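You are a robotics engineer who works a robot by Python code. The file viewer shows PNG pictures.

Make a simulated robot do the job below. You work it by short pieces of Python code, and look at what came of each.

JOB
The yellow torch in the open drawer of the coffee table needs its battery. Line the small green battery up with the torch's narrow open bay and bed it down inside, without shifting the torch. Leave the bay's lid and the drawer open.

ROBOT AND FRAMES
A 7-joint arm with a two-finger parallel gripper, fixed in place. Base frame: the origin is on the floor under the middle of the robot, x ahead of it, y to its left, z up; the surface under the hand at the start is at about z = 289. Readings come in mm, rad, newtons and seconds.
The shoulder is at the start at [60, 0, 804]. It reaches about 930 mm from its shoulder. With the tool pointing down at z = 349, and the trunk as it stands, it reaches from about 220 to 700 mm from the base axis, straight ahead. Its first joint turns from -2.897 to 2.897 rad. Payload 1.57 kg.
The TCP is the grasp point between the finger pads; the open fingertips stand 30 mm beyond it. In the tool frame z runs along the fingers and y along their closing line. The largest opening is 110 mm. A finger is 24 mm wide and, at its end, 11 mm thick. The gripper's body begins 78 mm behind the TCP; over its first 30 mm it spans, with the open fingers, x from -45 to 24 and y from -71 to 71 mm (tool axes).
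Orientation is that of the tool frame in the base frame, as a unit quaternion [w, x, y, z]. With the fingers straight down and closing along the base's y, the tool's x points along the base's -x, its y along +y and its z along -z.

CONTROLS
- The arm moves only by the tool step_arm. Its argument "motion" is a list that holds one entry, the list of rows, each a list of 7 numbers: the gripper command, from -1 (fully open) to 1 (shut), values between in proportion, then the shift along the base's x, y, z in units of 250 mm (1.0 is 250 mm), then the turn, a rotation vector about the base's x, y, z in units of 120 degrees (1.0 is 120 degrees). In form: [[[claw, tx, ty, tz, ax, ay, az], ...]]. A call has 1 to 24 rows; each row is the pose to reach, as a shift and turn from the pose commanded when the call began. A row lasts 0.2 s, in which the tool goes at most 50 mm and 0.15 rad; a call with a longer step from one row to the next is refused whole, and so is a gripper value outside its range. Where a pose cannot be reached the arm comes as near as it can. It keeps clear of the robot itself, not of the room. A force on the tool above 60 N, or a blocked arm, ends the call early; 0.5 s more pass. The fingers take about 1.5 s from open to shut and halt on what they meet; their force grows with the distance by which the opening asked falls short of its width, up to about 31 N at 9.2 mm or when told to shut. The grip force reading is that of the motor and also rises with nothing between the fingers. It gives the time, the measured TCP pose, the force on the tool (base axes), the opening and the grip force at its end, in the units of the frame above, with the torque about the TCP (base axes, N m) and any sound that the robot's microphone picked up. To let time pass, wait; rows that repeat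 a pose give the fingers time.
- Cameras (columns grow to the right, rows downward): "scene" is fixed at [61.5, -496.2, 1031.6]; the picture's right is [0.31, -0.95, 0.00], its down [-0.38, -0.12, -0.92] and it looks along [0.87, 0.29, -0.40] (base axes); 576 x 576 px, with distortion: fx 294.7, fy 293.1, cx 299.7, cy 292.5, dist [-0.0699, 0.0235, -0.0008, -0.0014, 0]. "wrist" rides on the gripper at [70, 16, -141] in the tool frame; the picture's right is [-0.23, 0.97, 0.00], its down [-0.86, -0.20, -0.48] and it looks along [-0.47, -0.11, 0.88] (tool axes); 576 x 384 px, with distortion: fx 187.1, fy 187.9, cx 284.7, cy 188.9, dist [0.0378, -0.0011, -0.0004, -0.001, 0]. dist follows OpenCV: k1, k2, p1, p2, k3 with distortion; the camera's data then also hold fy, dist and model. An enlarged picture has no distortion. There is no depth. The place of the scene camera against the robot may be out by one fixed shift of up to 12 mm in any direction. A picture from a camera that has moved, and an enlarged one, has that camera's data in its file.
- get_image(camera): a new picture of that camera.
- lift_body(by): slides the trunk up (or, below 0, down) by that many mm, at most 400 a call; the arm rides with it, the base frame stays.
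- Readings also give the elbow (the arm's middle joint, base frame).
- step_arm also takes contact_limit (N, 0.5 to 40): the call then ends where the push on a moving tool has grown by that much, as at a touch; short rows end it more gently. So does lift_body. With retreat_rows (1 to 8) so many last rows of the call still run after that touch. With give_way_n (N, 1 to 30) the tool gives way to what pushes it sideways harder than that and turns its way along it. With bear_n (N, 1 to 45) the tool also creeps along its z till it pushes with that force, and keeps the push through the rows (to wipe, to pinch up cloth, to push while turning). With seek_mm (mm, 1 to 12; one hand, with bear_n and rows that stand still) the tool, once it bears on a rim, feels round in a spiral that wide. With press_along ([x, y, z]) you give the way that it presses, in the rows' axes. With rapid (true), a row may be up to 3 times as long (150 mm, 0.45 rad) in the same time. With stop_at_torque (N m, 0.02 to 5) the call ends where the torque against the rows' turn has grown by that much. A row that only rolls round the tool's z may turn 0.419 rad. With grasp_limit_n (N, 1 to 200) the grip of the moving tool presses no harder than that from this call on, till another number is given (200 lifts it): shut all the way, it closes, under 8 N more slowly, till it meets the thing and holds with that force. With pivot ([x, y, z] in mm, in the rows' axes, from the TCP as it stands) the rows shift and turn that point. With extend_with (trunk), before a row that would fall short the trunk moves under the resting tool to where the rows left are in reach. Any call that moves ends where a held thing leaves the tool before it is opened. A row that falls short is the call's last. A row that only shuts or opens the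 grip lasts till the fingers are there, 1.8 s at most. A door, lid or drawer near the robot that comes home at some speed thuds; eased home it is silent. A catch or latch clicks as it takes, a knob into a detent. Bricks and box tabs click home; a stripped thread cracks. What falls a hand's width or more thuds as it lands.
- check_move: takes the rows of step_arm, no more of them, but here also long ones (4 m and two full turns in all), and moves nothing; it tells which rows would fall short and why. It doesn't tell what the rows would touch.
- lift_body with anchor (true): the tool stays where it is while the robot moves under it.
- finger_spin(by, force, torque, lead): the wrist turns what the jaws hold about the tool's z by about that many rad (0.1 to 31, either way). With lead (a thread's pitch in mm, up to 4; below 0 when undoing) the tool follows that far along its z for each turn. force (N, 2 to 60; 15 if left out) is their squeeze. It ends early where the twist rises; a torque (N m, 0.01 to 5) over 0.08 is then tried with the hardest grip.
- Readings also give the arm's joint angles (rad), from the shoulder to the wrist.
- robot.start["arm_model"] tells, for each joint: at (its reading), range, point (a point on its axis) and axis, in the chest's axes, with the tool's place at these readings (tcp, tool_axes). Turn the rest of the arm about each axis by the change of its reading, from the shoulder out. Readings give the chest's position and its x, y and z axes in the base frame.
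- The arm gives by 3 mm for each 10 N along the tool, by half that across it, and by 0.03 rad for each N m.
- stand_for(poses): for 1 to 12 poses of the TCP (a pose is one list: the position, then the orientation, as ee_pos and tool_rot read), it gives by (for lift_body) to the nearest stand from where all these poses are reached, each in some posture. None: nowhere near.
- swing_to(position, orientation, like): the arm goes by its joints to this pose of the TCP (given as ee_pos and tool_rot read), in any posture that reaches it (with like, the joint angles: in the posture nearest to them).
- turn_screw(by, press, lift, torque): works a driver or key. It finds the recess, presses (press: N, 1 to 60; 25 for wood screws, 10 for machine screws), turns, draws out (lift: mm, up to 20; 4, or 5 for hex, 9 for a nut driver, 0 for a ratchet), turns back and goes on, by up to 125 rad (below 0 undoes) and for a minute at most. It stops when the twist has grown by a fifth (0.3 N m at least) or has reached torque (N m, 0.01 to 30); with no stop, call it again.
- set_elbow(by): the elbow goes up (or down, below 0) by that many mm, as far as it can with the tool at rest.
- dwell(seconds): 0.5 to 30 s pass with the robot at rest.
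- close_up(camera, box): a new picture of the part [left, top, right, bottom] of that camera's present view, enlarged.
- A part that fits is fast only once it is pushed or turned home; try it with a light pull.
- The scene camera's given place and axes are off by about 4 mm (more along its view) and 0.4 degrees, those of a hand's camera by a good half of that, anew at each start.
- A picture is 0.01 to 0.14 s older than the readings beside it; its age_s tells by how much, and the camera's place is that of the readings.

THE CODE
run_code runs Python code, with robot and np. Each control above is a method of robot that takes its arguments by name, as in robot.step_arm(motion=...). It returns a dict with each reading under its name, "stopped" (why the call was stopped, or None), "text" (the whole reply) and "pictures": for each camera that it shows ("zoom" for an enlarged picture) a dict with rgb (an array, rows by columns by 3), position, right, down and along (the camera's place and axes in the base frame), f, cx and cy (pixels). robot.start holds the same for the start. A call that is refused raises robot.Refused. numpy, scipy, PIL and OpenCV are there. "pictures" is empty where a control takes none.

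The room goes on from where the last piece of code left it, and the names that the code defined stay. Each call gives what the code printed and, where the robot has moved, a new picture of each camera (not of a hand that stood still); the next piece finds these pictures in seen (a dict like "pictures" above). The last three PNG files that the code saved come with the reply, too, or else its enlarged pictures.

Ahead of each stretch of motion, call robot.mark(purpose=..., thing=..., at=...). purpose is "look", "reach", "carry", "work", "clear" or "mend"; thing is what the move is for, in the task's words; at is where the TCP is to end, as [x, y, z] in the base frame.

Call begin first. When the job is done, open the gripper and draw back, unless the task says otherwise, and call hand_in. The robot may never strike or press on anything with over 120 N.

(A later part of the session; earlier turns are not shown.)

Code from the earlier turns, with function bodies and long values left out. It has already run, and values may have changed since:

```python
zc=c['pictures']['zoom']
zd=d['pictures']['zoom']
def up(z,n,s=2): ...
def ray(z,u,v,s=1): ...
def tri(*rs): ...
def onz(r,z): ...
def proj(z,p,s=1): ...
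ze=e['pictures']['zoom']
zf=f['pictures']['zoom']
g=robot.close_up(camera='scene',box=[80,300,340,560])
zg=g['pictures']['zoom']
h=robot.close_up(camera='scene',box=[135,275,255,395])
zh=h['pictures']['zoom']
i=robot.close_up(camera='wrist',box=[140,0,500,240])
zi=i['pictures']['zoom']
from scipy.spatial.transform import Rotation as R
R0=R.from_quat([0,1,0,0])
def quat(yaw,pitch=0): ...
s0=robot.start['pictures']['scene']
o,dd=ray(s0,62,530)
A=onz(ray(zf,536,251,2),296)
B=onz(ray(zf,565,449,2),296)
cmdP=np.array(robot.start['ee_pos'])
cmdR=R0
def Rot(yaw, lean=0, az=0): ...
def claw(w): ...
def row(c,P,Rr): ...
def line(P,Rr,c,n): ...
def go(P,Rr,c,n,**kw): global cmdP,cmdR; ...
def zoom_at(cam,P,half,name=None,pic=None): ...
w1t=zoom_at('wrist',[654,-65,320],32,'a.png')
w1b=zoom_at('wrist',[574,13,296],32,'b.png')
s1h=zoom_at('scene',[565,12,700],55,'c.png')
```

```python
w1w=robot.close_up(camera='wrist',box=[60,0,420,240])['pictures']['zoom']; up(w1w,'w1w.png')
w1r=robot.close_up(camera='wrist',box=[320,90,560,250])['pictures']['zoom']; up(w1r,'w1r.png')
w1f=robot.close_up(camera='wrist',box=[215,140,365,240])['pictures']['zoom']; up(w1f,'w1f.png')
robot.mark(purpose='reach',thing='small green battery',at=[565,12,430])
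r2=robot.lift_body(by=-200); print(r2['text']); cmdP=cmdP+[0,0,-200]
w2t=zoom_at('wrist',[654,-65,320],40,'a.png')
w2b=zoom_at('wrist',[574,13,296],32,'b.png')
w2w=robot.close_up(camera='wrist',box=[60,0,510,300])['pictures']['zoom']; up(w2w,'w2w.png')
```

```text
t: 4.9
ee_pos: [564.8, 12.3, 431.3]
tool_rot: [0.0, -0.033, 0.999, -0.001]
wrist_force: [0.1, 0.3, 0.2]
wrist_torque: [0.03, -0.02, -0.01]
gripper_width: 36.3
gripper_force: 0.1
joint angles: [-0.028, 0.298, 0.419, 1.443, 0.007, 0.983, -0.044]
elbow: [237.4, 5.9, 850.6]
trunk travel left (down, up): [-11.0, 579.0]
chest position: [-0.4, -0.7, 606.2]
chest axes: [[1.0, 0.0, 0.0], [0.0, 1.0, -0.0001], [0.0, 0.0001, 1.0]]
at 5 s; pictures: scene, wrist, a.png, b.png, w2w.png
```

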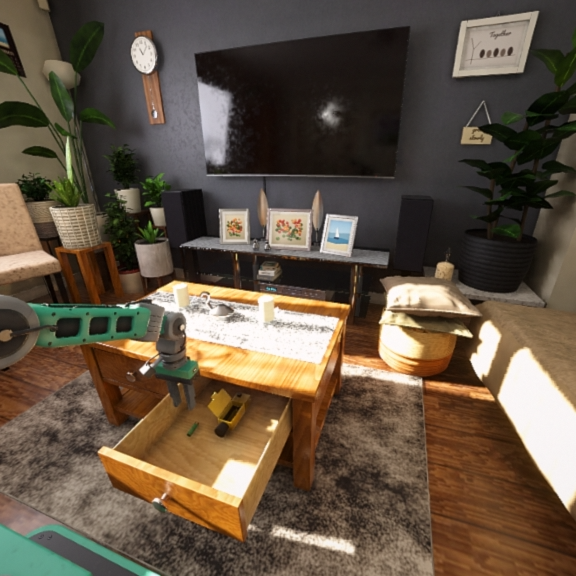

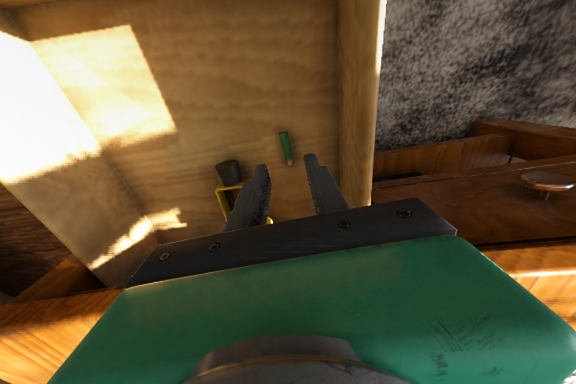

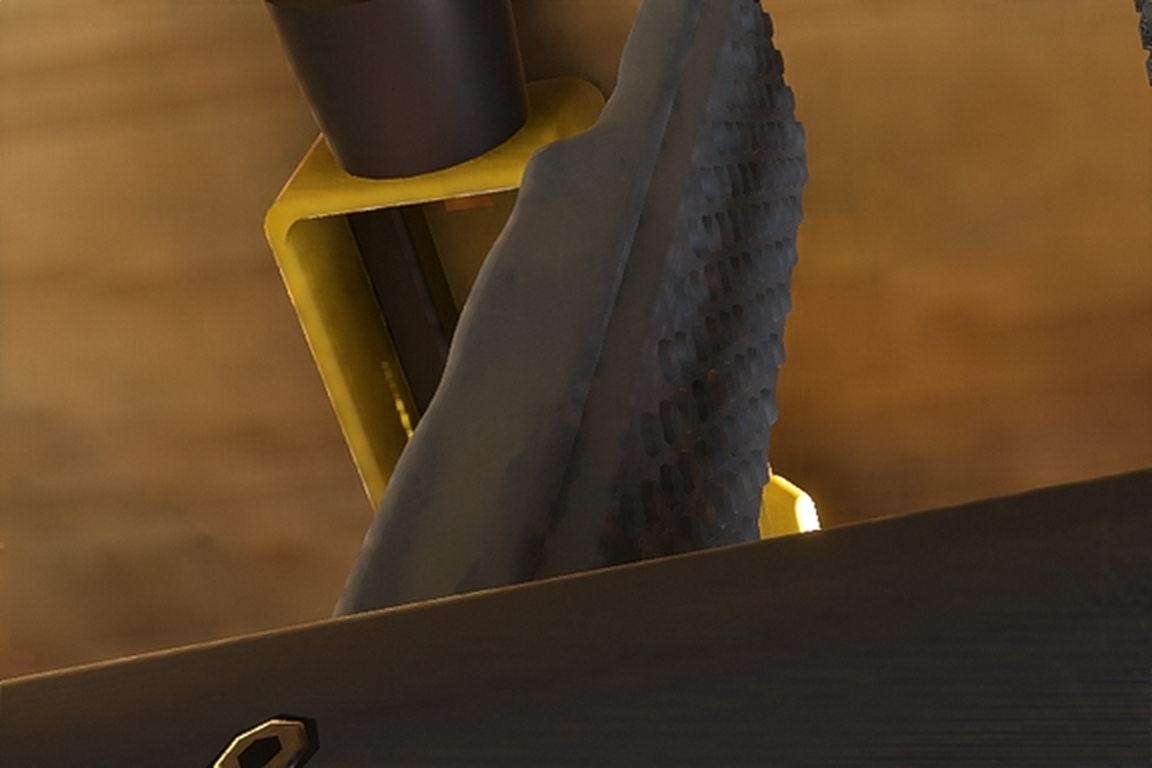

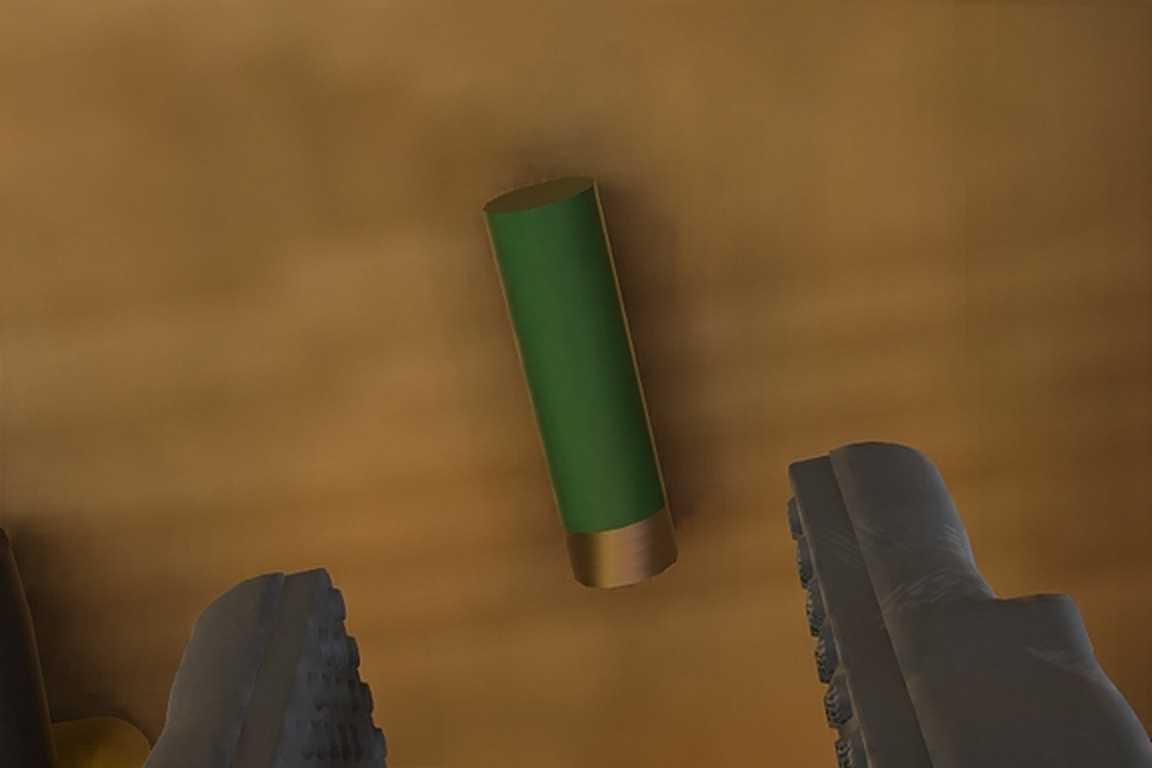

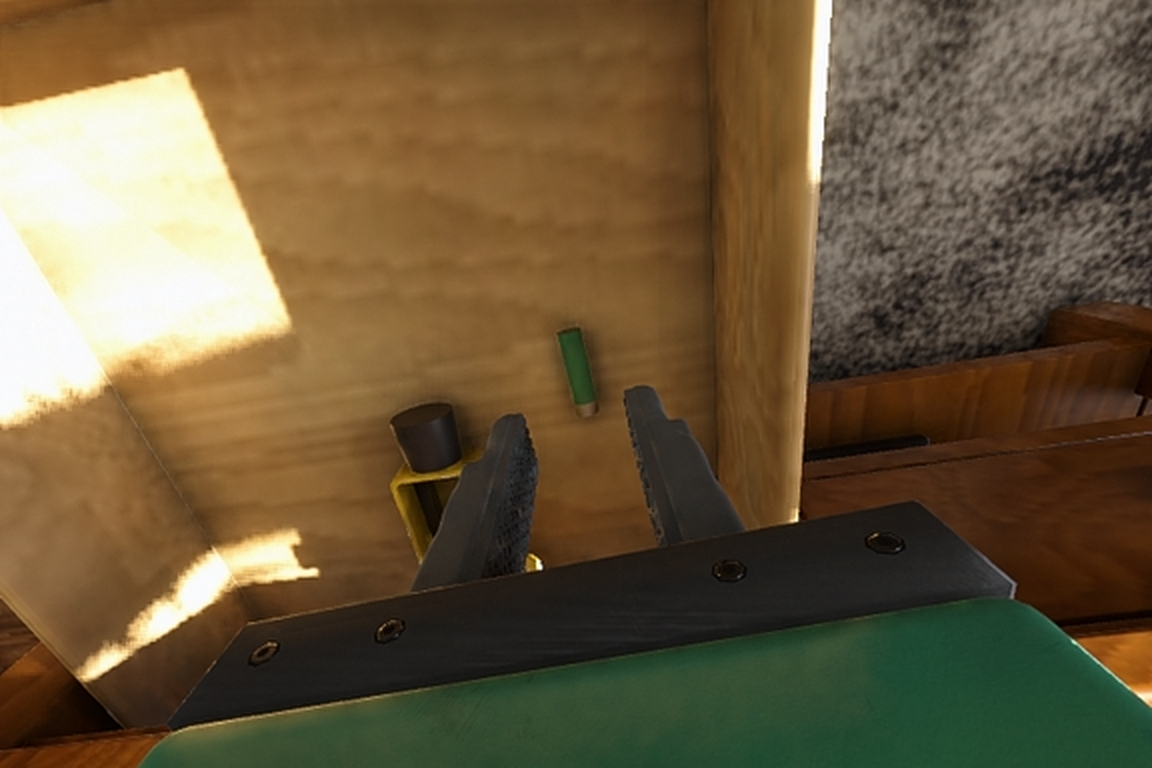

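```python
w2l=robot.close_up(camera='wrist',box=[0,260,150,360])['pictures']['zoom']; up(w2l,'a.png')
w2r=robot.close_up(camera='wrist',box=[426,215,576,315])['pictures']['zoom']; up(w2r,'b.png')
s2h=zoom_at('scene',[575,0,450],50,'c.png')
```

```text
at 5 s; pictures: a.png, b.png, c.png
```

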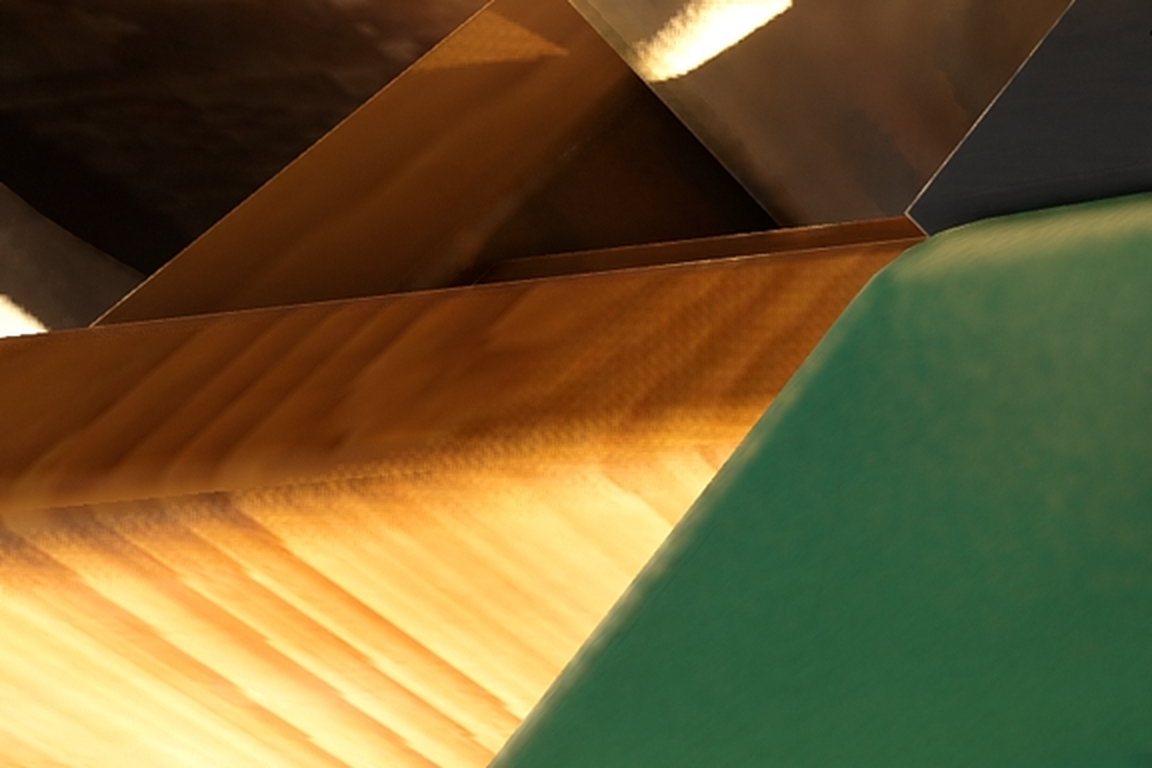

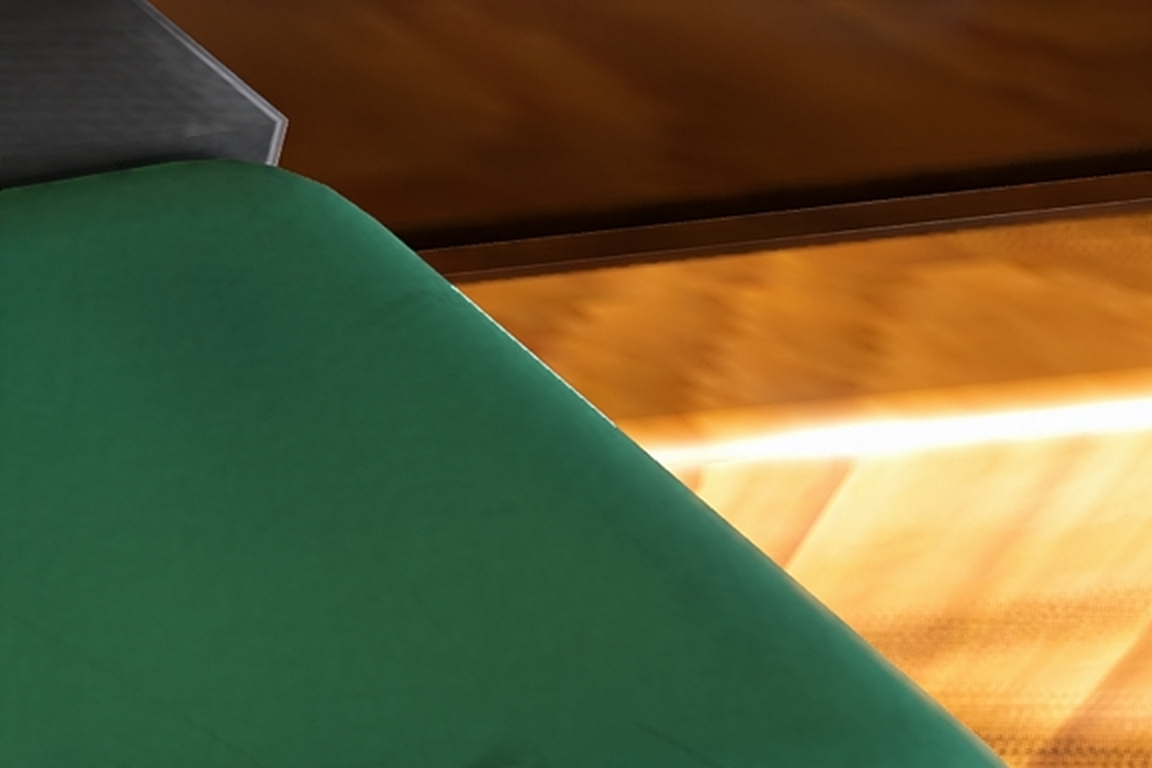

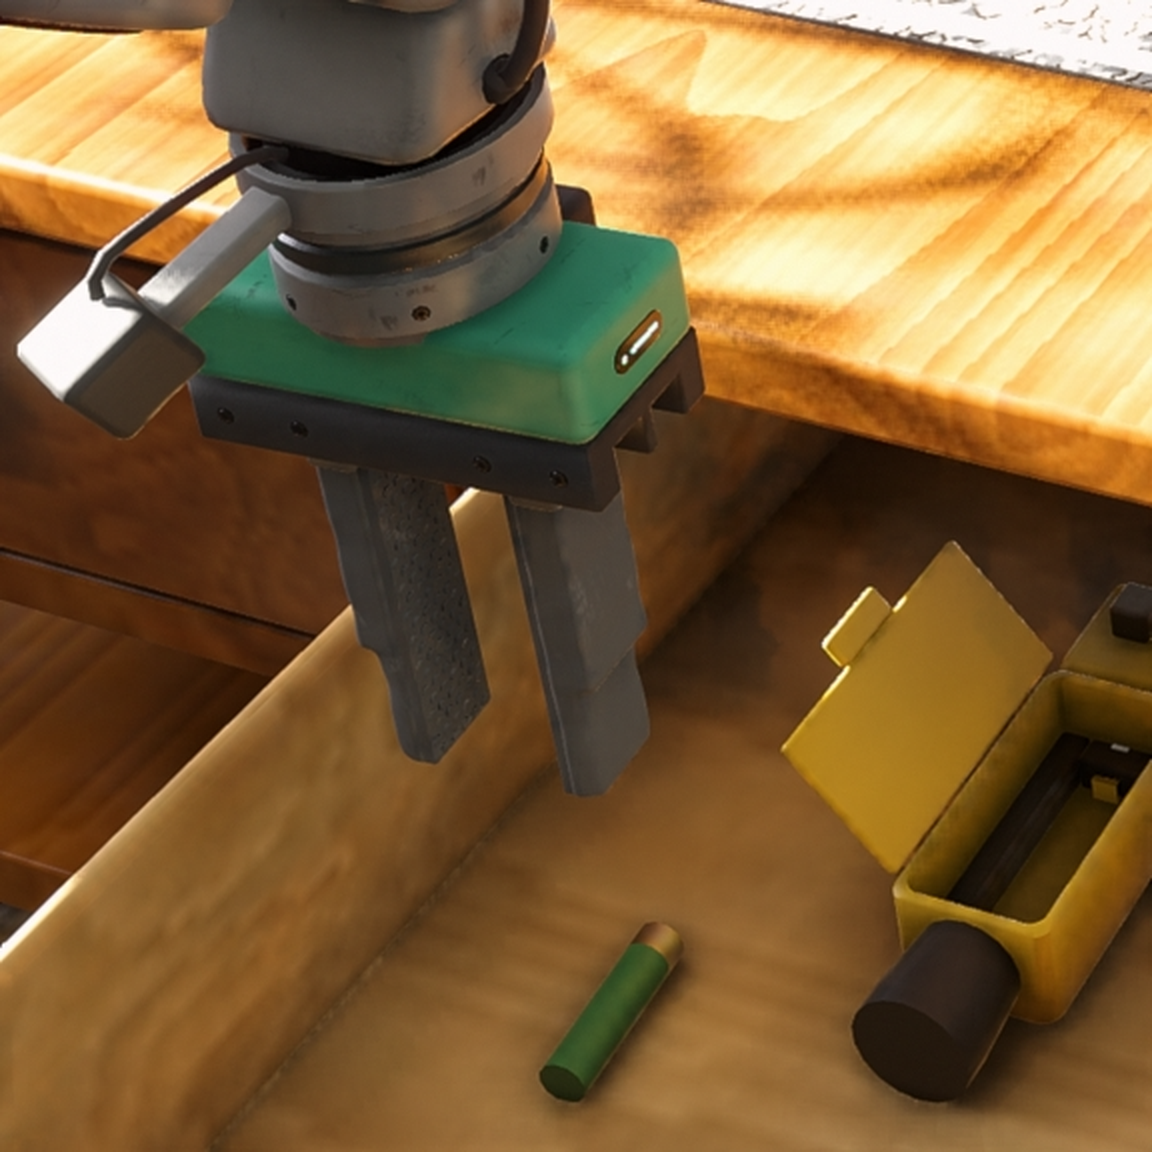

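View /workdir/runs/start0/w1w.png

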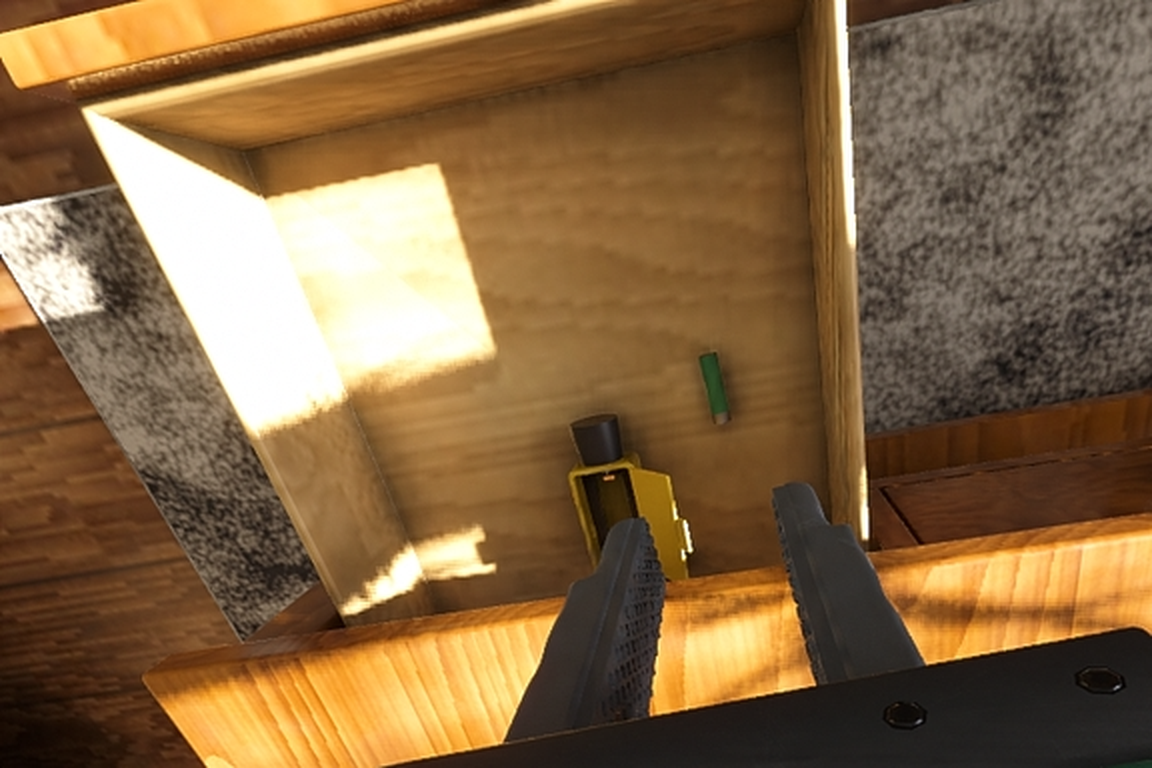

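View /workdir/runs/start0/w1f.png

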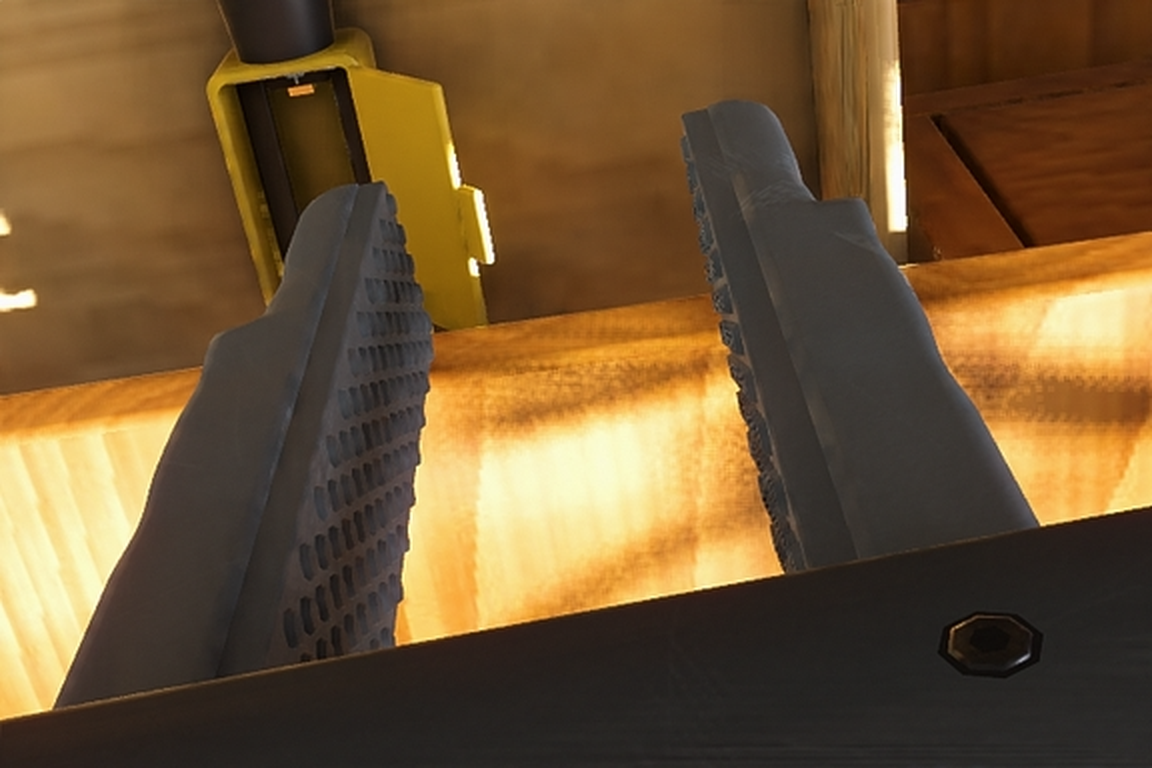

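```python
from scipy.optimize import least_squares
w0=robot.start['pictures']['wrist']
def camR(z):
    M=np.array([z['right'],z['down'],z['along']]).T; U,_,Vt=np.linalg.svd(M); return U@Vt
Rct=R0.as_matrix().T@camR(w0); pct=R0.as_matrix().T@(w0['position']-np.array(robot.start['ee_pos']))
def toolpose(z): Rt=camR(z)@Rct.T; return z['position']-Rt@pct,Rt
T0,T1,T2=toolpose(w0),toolpose(w1t),toolpose(w2t); print(T1[0],T2[0])
def isscene(z): return abs(z['position'][2]-1031.6)<0.1
def fix(z,c):
    if isscene(z): p=z['position']+c[6:9]; M=camR(z)@R.from_rotvec(c[9:12]/1000).as_matrix()
    else: P,Rt=toolpose(z); p=z['position']+Rt@c[0:3]; M=camR(z)@R.from_rotvec(c[3:6]/1000).as_matrix()
    q=dict(z); q.update(position=p,right=M[:,0],down=M[:,1],along=M[:,2]); return q
W={'bnear':[(ze,443,765),(zf,536,251),(w1b,555,262),(w2b,540,195)],
'lidnt':[(zc,117,444),(zd,758,279),(w1t,711,228)],
'lidft':[(zc,420,72),(zd,793,657)],
'mark':[(zc,718,441),(zd,488,556)],
'cfar':[(zc,693,493),(zd,479,509)],
'cnear':[(zd,443,290),(w1t,494,243),(w2t,470,207)],
'tabn':[(zc,190,258),(zd,818,431),(w1t,774,393),(w2t,808,497)],
'tabf':[(zc,275,155),(zd,826,540),(w1t,794,505)],
'head':[(zc,345,980),(zd,414,92),(w1t,437,28),(w2w,422,416)],
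'fro':[(zg,704,900),(zi,108,174)],'fri':[(zg,721,864),(zi,126,214),(w1w,18,88)],
'flR':[(zi,245,237),(w1w,246,151)],'flL':[(zi,780,88),(w1w,798,30)],
'sun1':[(zi,425,236),(w1w,438,165),(w2w,184,69)],'sun2':[(zi,464,408),(w1w,494,354),(w2w,290,328),(zg,668,686)]}
# tool-fixed: t=[sx,sy_out,sy_in,sz,a,delta]
def screw(i): return lambda t:np.array([t[0],[t[1],t[2],-t[2],-t[1]][i],t[3]])
def tip(sx,sy,w): return lambda t:np.array([sx*t[4],sy*(w/2+t[5]),30])
TO=[]
for z,T,pts in ((zh,T0,[(380,552),(458,568),(653,607),(736,624)]),(s1h,T1,[(320,555),(394,565),(578,589),(657,599)]),(s2h,T2,[(225,414),(298,428),(481,464),(558,479)]),(w2w,T2,[(884,542),(729,571),(389,630),(263,653)])):
    for k,p in enumerate(pts): TO.append((z,T,screw(k),p))
TO.append((w1f,T1,screw(1),(991,644)))
for z,T,w,pts in ((zh,T0,110,[(860,1030),(463,931),(523,875)]),(s1h,T1,36.3,[(676,977),(545,955),(605,905)]),(s2h,T2,36.3,[(566,793),(436,764),(491,698)])):
    for (sx,sy),p in zip(((1,-1),(1,1),(-1,1)),pts): TO.append((z,T,tip(sx,sy,w),p))
TO+=[(w2b,T2,tip(1,-1,36.3),(325,568)),(w2b,T2,tip(1,1,36.3),(789,465)),(zf,T0,tip(1,1,110),(499,491)),(zi,T0,tip(1,-1,110),(287,543))]
def solve():
    names=list(W)
    x0=np.r_[np.zeros(12),[24,50,28,-85,12,0.5],np.concatenate([tri(*[ray(z,u,v,2) for z,u,v in W[k]])[0] for k in names])]
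    def sig(z,p): return np.hypot(1.5,0.35*2*z['f']/np.linalg.norm(p-z['position']))
    def res(x):
        c=x[:12];t=x[12:18];r=list(c/np.array([2.5,2.5,2.5,4,4,4,8,8,8,7,7,7]))
        cache={}
        def F(z):
            if id(z) not in cache: cache[id(z)]=fix(z,c)
            return cache[id(z)]
        for j,k in enumerate(names):
            p=x[18+3*j:21+3*j]
            for z,u,v in W[k]: r+=list((np.array(proj(F(z),p,2))-(u,v))/sig(z,p)/(2.5 if 'sun' in k else 1))
        for z,T,fn,uv in TO:
            p=T[0]+T[1]@fn(t); r+=list((np.array(proj(F(z),p,2))-uv)/sig(z,p))
        return np.array(r)
    s=least_squares(res,x0,loss='soft_l1'); sd=np.sqrt(np.diag(np.linalg.inv(s.jac.T@s.jac)))
    print('rms',np.sqrt(np.mean(s.fun**2)),'max',abs(s.fun).max()); print(s.x[:12],sd[:12]); print(s.x[12:18])
    for j,k in enumerate(names): print(k,s.x[18+3*j:21+3*j],sd[18+3*j:21+3*j])
    return s.x[:12]
C=solve()
def rr(z,u,v): return ray(fix(z,C),u,v,2)
def fitline(obs):
    def res(x):
        return [onz(rr(*o),x[1])[0]-x[0]-x[2]*onz(rr(*o),x[1])[1] for o in obs]
    s=least_squares(res,[665,420,0]); print(s.x[:2],np.degrees(s.x[2]),s.fun)
fitline([(w2l,100,326),(w2l,900,241),(w2r,460,281),(w2r,1140,209),(w1t,10,716),(w1t,330,668),(w1t,1120,557),(w1f,10,393),(w1f,1140,232),(zd,400,766),(zd,1010,647),(zc,740,2),(zc,1150,102),(s2h,720,399),(s2h,1140,504)])
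```

```text
[564.7  12.9 628.6] [565.4  12.8 430.1]
rms 0.405543347563718 max 1.4237221086993694
[ 1.  -1.8  0.4 -3.1  1.1 -1.5  5.6 -3.1  8.5 -3.6 -0.2 -3.9] [0.4 0.2 0.5 1.1 1.2 1.2 1.3 1.1 0.9 1.2 1.2 1.1]
[ 23.6  45.8  25.2 -87.   11.5   0.8]
bnear [551.    9.8 294.4] [0.5 0.4 0.8]
lidnt [613.2 -26.6 364.9] [0.6 0.5 0.9]
lidft [698.4 -26.8 365.2] [1.4 0.9 1.6]
mark [693.1 -80.4 306.5] [1.3 0.7 1.7]
cfar [682.6 -81.  304.9] [1.4 0.7 1.7]
cnear [628.1 -80.6 301.2] [0.7 0.5 1.4]
tabn [643.8 -20.  372.5] [0.6 0.4 0.7]
tabf [667.4 -20.2 372.8] [0.7 0.5 0.9]
head [581.  -80.3 306.7] [0.6 0.4 0.8]
fro [ 358.7 -276.2  416.6] [0.7 0.7 1.2]
fri [ 375.4 -275.7  415.6] [0.7 0.7 1. ]
flR [ 384.6 -261.6  286.7] [1.1 2.1 4.4]
flL [383.   91.2 282.8] [1.4 1.5 4.7]
sun1 [ 411.1 -142.7  287.7] [1.6 2.5 5.1]
sun2 [ 525.7 -144.   288. ] [1.4 1.6 3.3]
[652.6 444.4] 0.015721407207858303 [-0.1 -0.1  0.1  0.1  0.2 -0.2  0.1 -0.4 -0.3  0.7  0.1 -0.1  0.2  0.
 -0.3]
at 5 s; pictures: none, as the robot has not moved
```

```python
for zz in (294.5,296):
    L=[onz(rr(w2b,*p),zz) for p in ((484,210),(573,574),(596,181),(678,556))]
    print(zz,L,'dia',np.linalg.norm(L[0]-L[2]),np.linalg.norm(L[1]-L[3]),'mid',np.mean(L,0),'dir',np.degrees(np.arctan2(*(L[1]+L[3]-L[0]-L[2])[1::-1])),'len',np.linalg.norm(L[1]+L[3]-L[0]-L[2])/2)
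def onx(r,x): o,d=r; return o+d*(x-o[0])/d[0]
def ony(r,y): o,d=r; return o+d*(y-o[1])/d[1]
print('table top',onx(rr(w2l,100,515),653.5),onx(rr(w2r,900,430),653.5))
print('rim near',ony(rr(zc,455,728),-80.6),ony(rr(zc,450,745),-80.6),'far',ony(rr(zc,725,330),-80.6))
print('floor at contact',ony(rr(zc,694,535),-80.6),'torch bottom',ony(rr(zc,720,765),-105))
for zz in (328,331):
    print('rim inner',[onz(rr(zd,*p),zz) for p in ((355,300),(409,615),(548,262),(598,585),(450,270),(500,618))])
    print('rim inner w2',[onz(rr(w2t,*p),zz) for p in ((286,238),(388,480),(265,225),(374,508),(400,206))])
print('cradle',[onz(rr(zd,*p),306) for p in ((356,292),(404,573),(394,290),(437,550),(494,267),(532,535),(536,254),(575,543))])
print('cradle w1',[onz(rr(w1t,*p),306) for p in ((393,228),(441,238),(485,420),(543,222),(580,378),(490,229))])
print('contacts',[onz(rr(zd,*p),304.9) for p in ((461,511),(498,505),(463,523),(499,517))],[onz(rr(w1t,*p),304.9) for p in ((474,246),(515,240))])
print('wall top',tri(rr(w2w,818,200),rr(w1w,850,240)), ony(rr(s2h,200,745),95))
# hand outline in tool frame
def tool(T,p): return T[1].T@(p-T[0])
def rt(z,T,u,v): o,d=rr(z,u,v); return tool(T,o),T[1].T@d
for n,p0,p1,p2 in (('cam low',(268,518),(196,490),(124,438)),('cam outer',(153,408),(82,398),(18,352)),('cam inner',(357,440),(280,417),(204,358)),('block',(773,345),(697,360),(590,192))):
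    print(n,*tri(rt(zh,T0,*p0),rt(s1h,T1,*p1),rt(s2h,T2,*p2)))
print('finger profile',[onx(rt(w1f,T1,*p),11.5) for p in ((682,117),(750,101),(780,125),(800,175),(815,199),(862,199),(880,245),(945,360),(1035,520))])
```

```text
294.5 [array([551.8,   2.8, 294.5]), array([599.6,   6.1, 294.5]), array([550.6,  16.7, 294.5]), array([599.4,  19.9, 294.5])] dia 13.910350449205403 13.875617176826903 mid [575.3  11.4 294.5] dir 3.813069907256771 len 48.40579798250112
296 [array([551.5,   3. , 296. ]), array([599.1,   6.1, 296. ]), array([550.3,  16.7, 296. ]), array([598.8,  19.9, 296. ])] dia 13.834849804553718 13.800305052548223 mid [574.9  11.4 296. ] dir 3.8130699072567724 len 48.1430677970968
table top [ 653.5 -262.3  471.4] [653.5 199.1 467.4]
rim near [614.1 -80.6 323.7] [612.3 -80.6 321.9] far [698.  -80.6 326.1]
floor at contact [682.7 -80.6 295.7] torch bottom [ 646.9 -105.   289.9]
rim inner [array([ 615.2, -101. ,  328. ]), array([ 692.5, -101.7,  328. ]), array([615.9, -60.6, 328. ]), array([694.3, -59.4, 328. ]), array([613. , -80.7, 328. ]), array([697.8, -81.9, 328. ])]
rim inner w2 [array([ 615.4, -100.1,  328. ]), array([663. , -98.7, 328. ]), array([ 612.6, -102.5,  328. ]), array([ 668.4, -102.9,  328. ]), array([612.7, -80.9, 328. ])]
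rim inner [array([ 613.9, -101.1,  331. ]), array([ 690.7, -101.9,  331. ]), array([614.6, -61. , 331. ]), array([692.5, -59.8, 331. ]), array([611.8, -80.9, 331. ]), array([696. , -82.2, 331. ])]
rim inner w2 [array([613.9, -98.6, 331. ]), array([660.9, -97.2, 331. ]), array([ 611.2, -101. ,  331. ]), array([ 666.2, -101.3,  331. ]), array([611.2, -79.6, 331. ])]
cradle [array([622.5, -99.6, 306. ]), array([ 694. , -100.3,  306. ]), array([623.9, -91.4, 306. ]), array([689.7, -91.9, 306. ]), array([623.5, -69.4, 306. ]), array([690.7, -69.9, 306. ]), array([622.6, -60.1, 306. ]), array([695. , -60.4, 306. ])]
cradle w1 [array([ 620.1, -100. ,  306. ]), array([623.8, -90.5, 306. ]), array([665.5, -91.2, 306. ]), array([623.8, -68.4, 306. ]), array([659.2, -68.3, 306. ]), array([623.5, -79.8, 306. ])]
contacts [array([681.5, -84.9, 304.9]), array([681.8, -76.4, 304.9]), array([684.7, -84.9, 304.9]), array([685. , -76.6, 304.9])] [array([626.9, -84.3, 304.9]), array([627. , -75.4, 304.9])]
wall top (array([498.5,  90.7, 412. ]), [3.8, 3.8]) [540.   95.  397.8]
cam low [  84.    11.1 -136.8] [0.2, 0.2, 0.3]
cam outer [  84.9   32.8 -156.4] [0.7, 0.4, 0.2]
cam inner [  67.7    1.8 -147.2] [0.5, 0.3, 0.2]
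block [ -43.2  -14.8 -115.6] [0.2, 0.3, 0.2]
finger profile [array([11.5, 18.8, 29.3]), array([11.5, 27.2, 29.7]), array([11.5, 29.3, 19.4]), array([11.5, 29.1,  3.4]), array([11.5, 29.5, -3.6]), array([11.5, 33.8, -6. ]), array([ 11.5,  33.3, -17.2]), array([ 11.5,  33.6, -40. ]), array([ 11.5,  34. , -62.4])]
at 5 s; pictures: none, as the robot has not moved
```

```python
robot.mark(purpose='reach',thing='small green battery',at=[575.2,11.3,321])
r3=go([575.2,11.3,321],Rot(4),claw(28),7)
w3b=zoom_at('wrist',[575,11,296],40,'a.png')
s3=zoom_at('scene',[575,11,305],20,'b.png')
T3=toolpose(w3b);print(T3)
```

```text
t: 6.7
ee_pos: [574.1, 11.9, 321.7]
tool_rot: [0.0, -0.033, 0.999, -0.001]
wrist_force: [0.0, 0.7, -1.1]
wrist_torque: [0.01, -0.04, 0.0]
gripper_width: 28.3
gripper_force: 0.3
joint angles: [-0.026, 0.494, 0.492, 1.367, 0.005, 0.791, -0.044]
elbow: [283.0, 6.5, 798.0]
joints allow a turn about the tool's z of: [2.967, -2.967]
trunk travel left (down, up): [-11.0, 579.0]
chest position: [-0.4, -0.7, 606.2]
chest axes: [[1.0, 0.0, 0.0], [0.0, 1.0, -0.0001], [0.0, 0.0001, 1.0]]
(array([573.2,  12.6, 320.7]), array([[-1. , -0.1,  0. ],
       [-0.1,  1. , -0. ],
       [-0. , -0. , -1. ]]))
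at 7 s; pictures: scene, wrist, a.png, b.png
```

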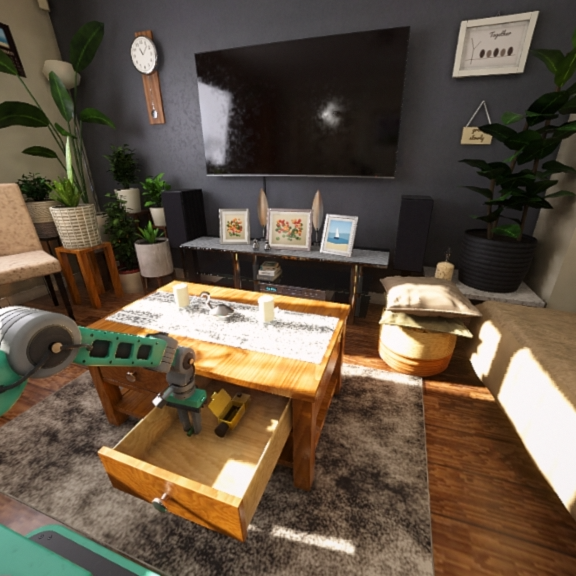

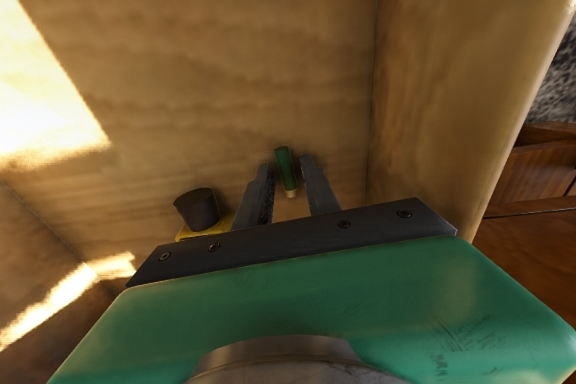

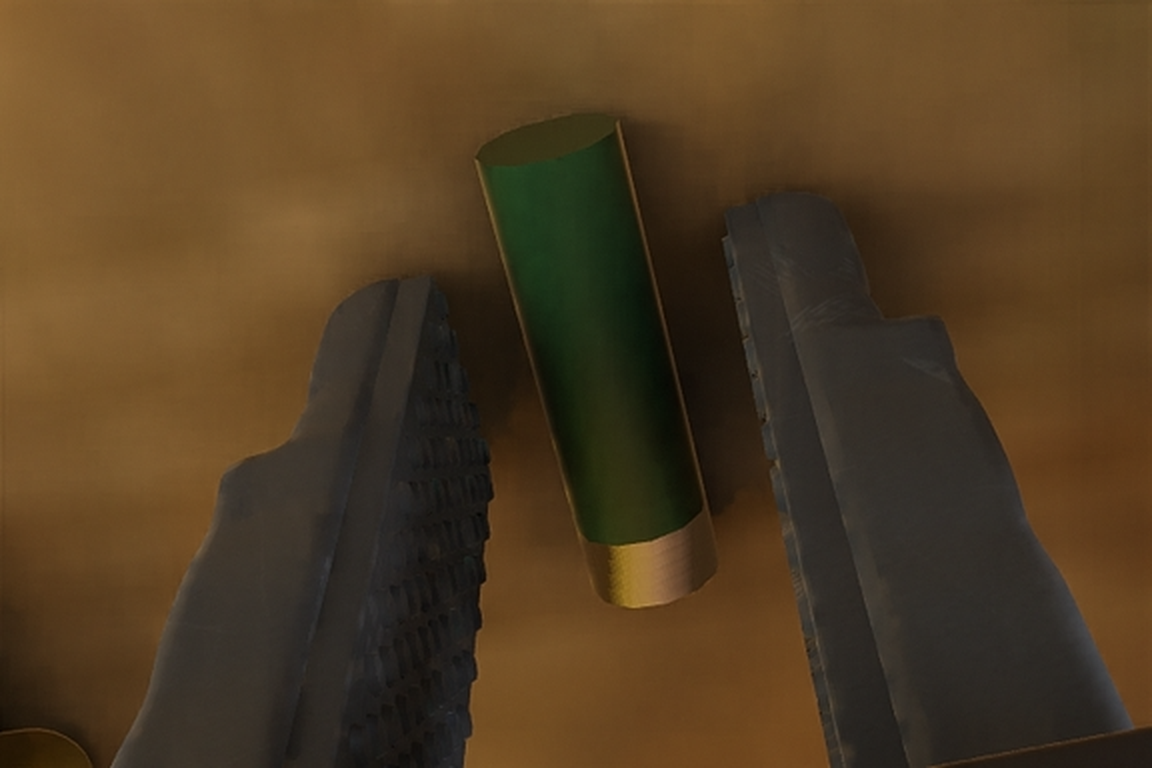

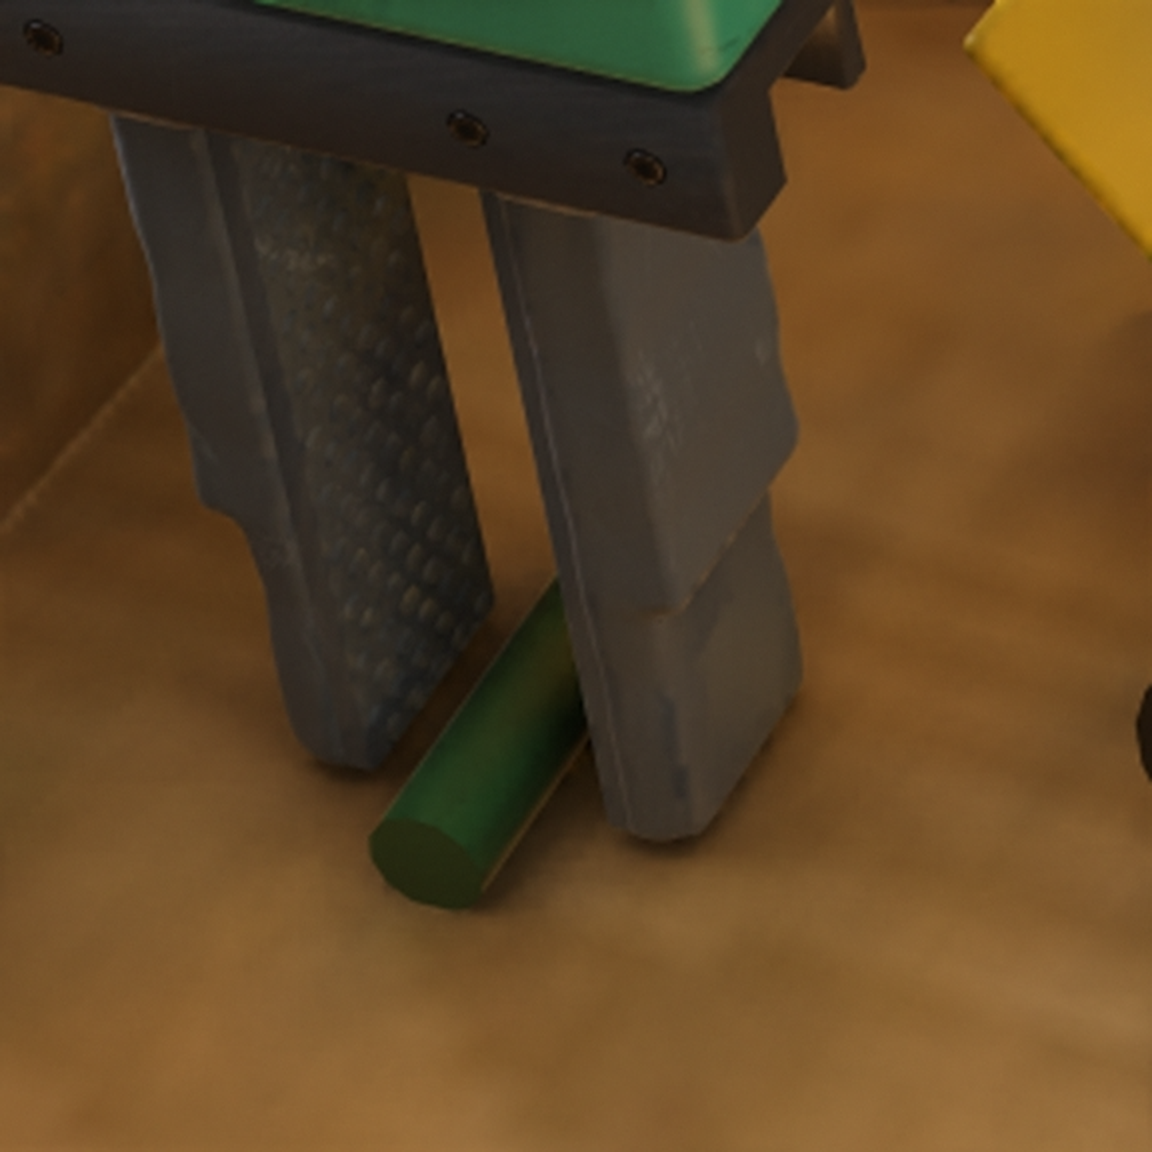

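```python
r4=robot.step_arm(motion=[[[1,0,0,0,0,0,0]]],grasp_limit_n=20); print(r4['text'])
def trap(n,a=0.15):
    t=(np.arange(n)+0.5)/n; v=np.minimum(1,np.minimum(t,1-t)/a); return np.cumsum(v)/v.sum()
def sm(t): t=np.clip(t,0,1); return 3*t*t-2*t**3
PS=np.array([525,-65,321.0])
rows=[]
for k,s in enumerate(trap(19)):
    t=(k+1)/19
    P=cmdP+(PS-cmdP)*sm(t); P[2]=321+6+9*np.sin(np.pi*t)
    rows.append(row(1,P,Rot(4+131*s)))
rows=[row(1,cmdP+[0,0,6],Rot(4))]+rows+[row(1,PS+[0,0,2],Rot(135)),row(1,PS+[0,0,-0.3],Rot(135))]
print(robot.check_move(motion=[rows])['text'])
w4b=zoom_at('wrist',[575,11,296],40,'a.png'); print(toolpose(w4b)[0])
```

```text
t: 7.9
ee_pos: [574.6, 12.2, 321.7]
tool_rot: [0.0, -0.033, 0.999, -0.001]
wrist_force: [-0.2, -0.2, -0.1]
mean force: [0.08, 0.06, 0.12]
wrist_torque: [-0.01, 0.01, 0.02]
gripper_width: 12.0
gripper_force: 17.4
joint angles: [-0.026, 0.496, 0.49, 1.365, 0.005, 0.792, -0.044]
elbow: [283.9, 7.1, 796.6]
joints allow a turn about the tool's z of: [2.967, -2.967]
trunk travel left (down, up): [-11.0, 579.0]
chest position: [-0.4, -0.7, 606.1]
chest axes: [[1.0, 0.0, 0.0], [0.0, 1.0, -0.0001], [0.0, 0.0001, 1.0]]
every row is in reach
[573.7  12.9 320.7]
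at 8 s; pictures: scene, wrist, a.png
```

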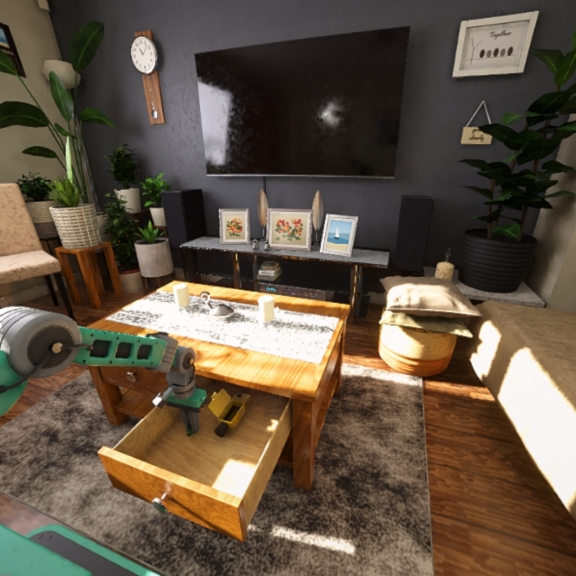

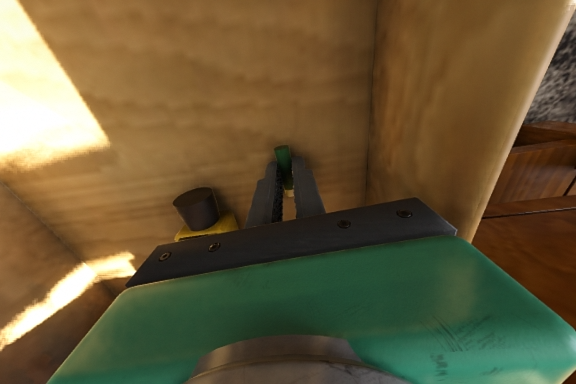

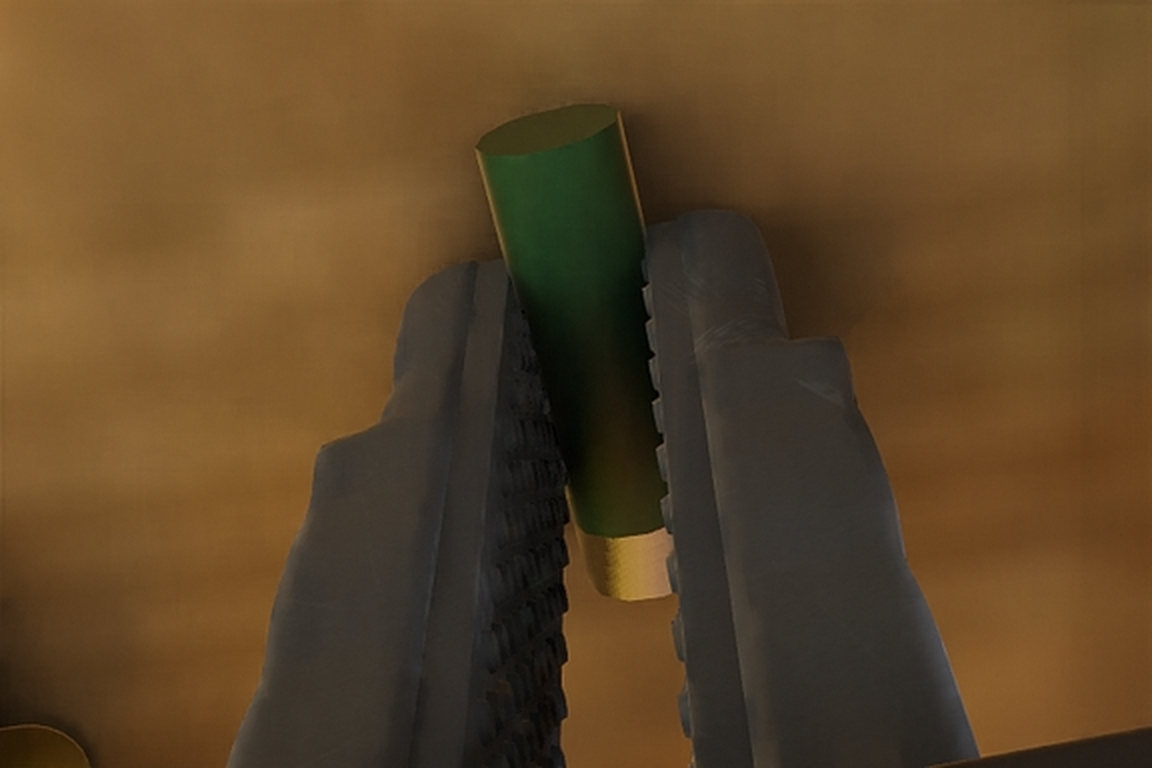

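```python
robot.mark(purpose='carry',thing='small green battery (turn its plus end to match the bay)',at=list(PS))
r5=robot.step_arm(motion=[rows]); print(r5['text']); cmdP=PS+[0,0,-0.3]; cmdR=Rot(135)
w5b=zoom_at('wrist',[525,-65,296],40,'a.png'); T5=toolpose(w5b); print(T5[0])
w5t=zoom_at('wrist',[640,-70,320],60,'b.png')
s5=zoom_at('scene',[525,-65,305],20,'c.png')
```

```text
t: 12.5
ee_pos: [524.4, -64.3, 322.0]
tool_rot: [0.0, 0.924, -0.383, -0.001]
wrist_force: [-0.4, 0.0, -0.7]
wrist_torque: [-0.01, -0.02, 0.01]
gripper_width: 11.9
gripper_force: 17.5
joint angles: [0.136, 0.351, 0.55, 1.529, 0.0, 0.712, -2.491]
elbow: [258.2, -26.1, 819.9]
joints allow a turn about the tool's z of: [5.411, -0.524]
trunk travel left (down, up): [-11.0, 579.0]
chest position: [-0.4, -0.7, 606.2]
chest axes: [[1.0, 0.0, 0.0], [0.0, 1.0, 0.0], [0.0, 0.0, 1.0]]
[525.3 -64.5 321.4]
at 13 s; pictures: scene, wrist, a.png, b.png, c.png
```

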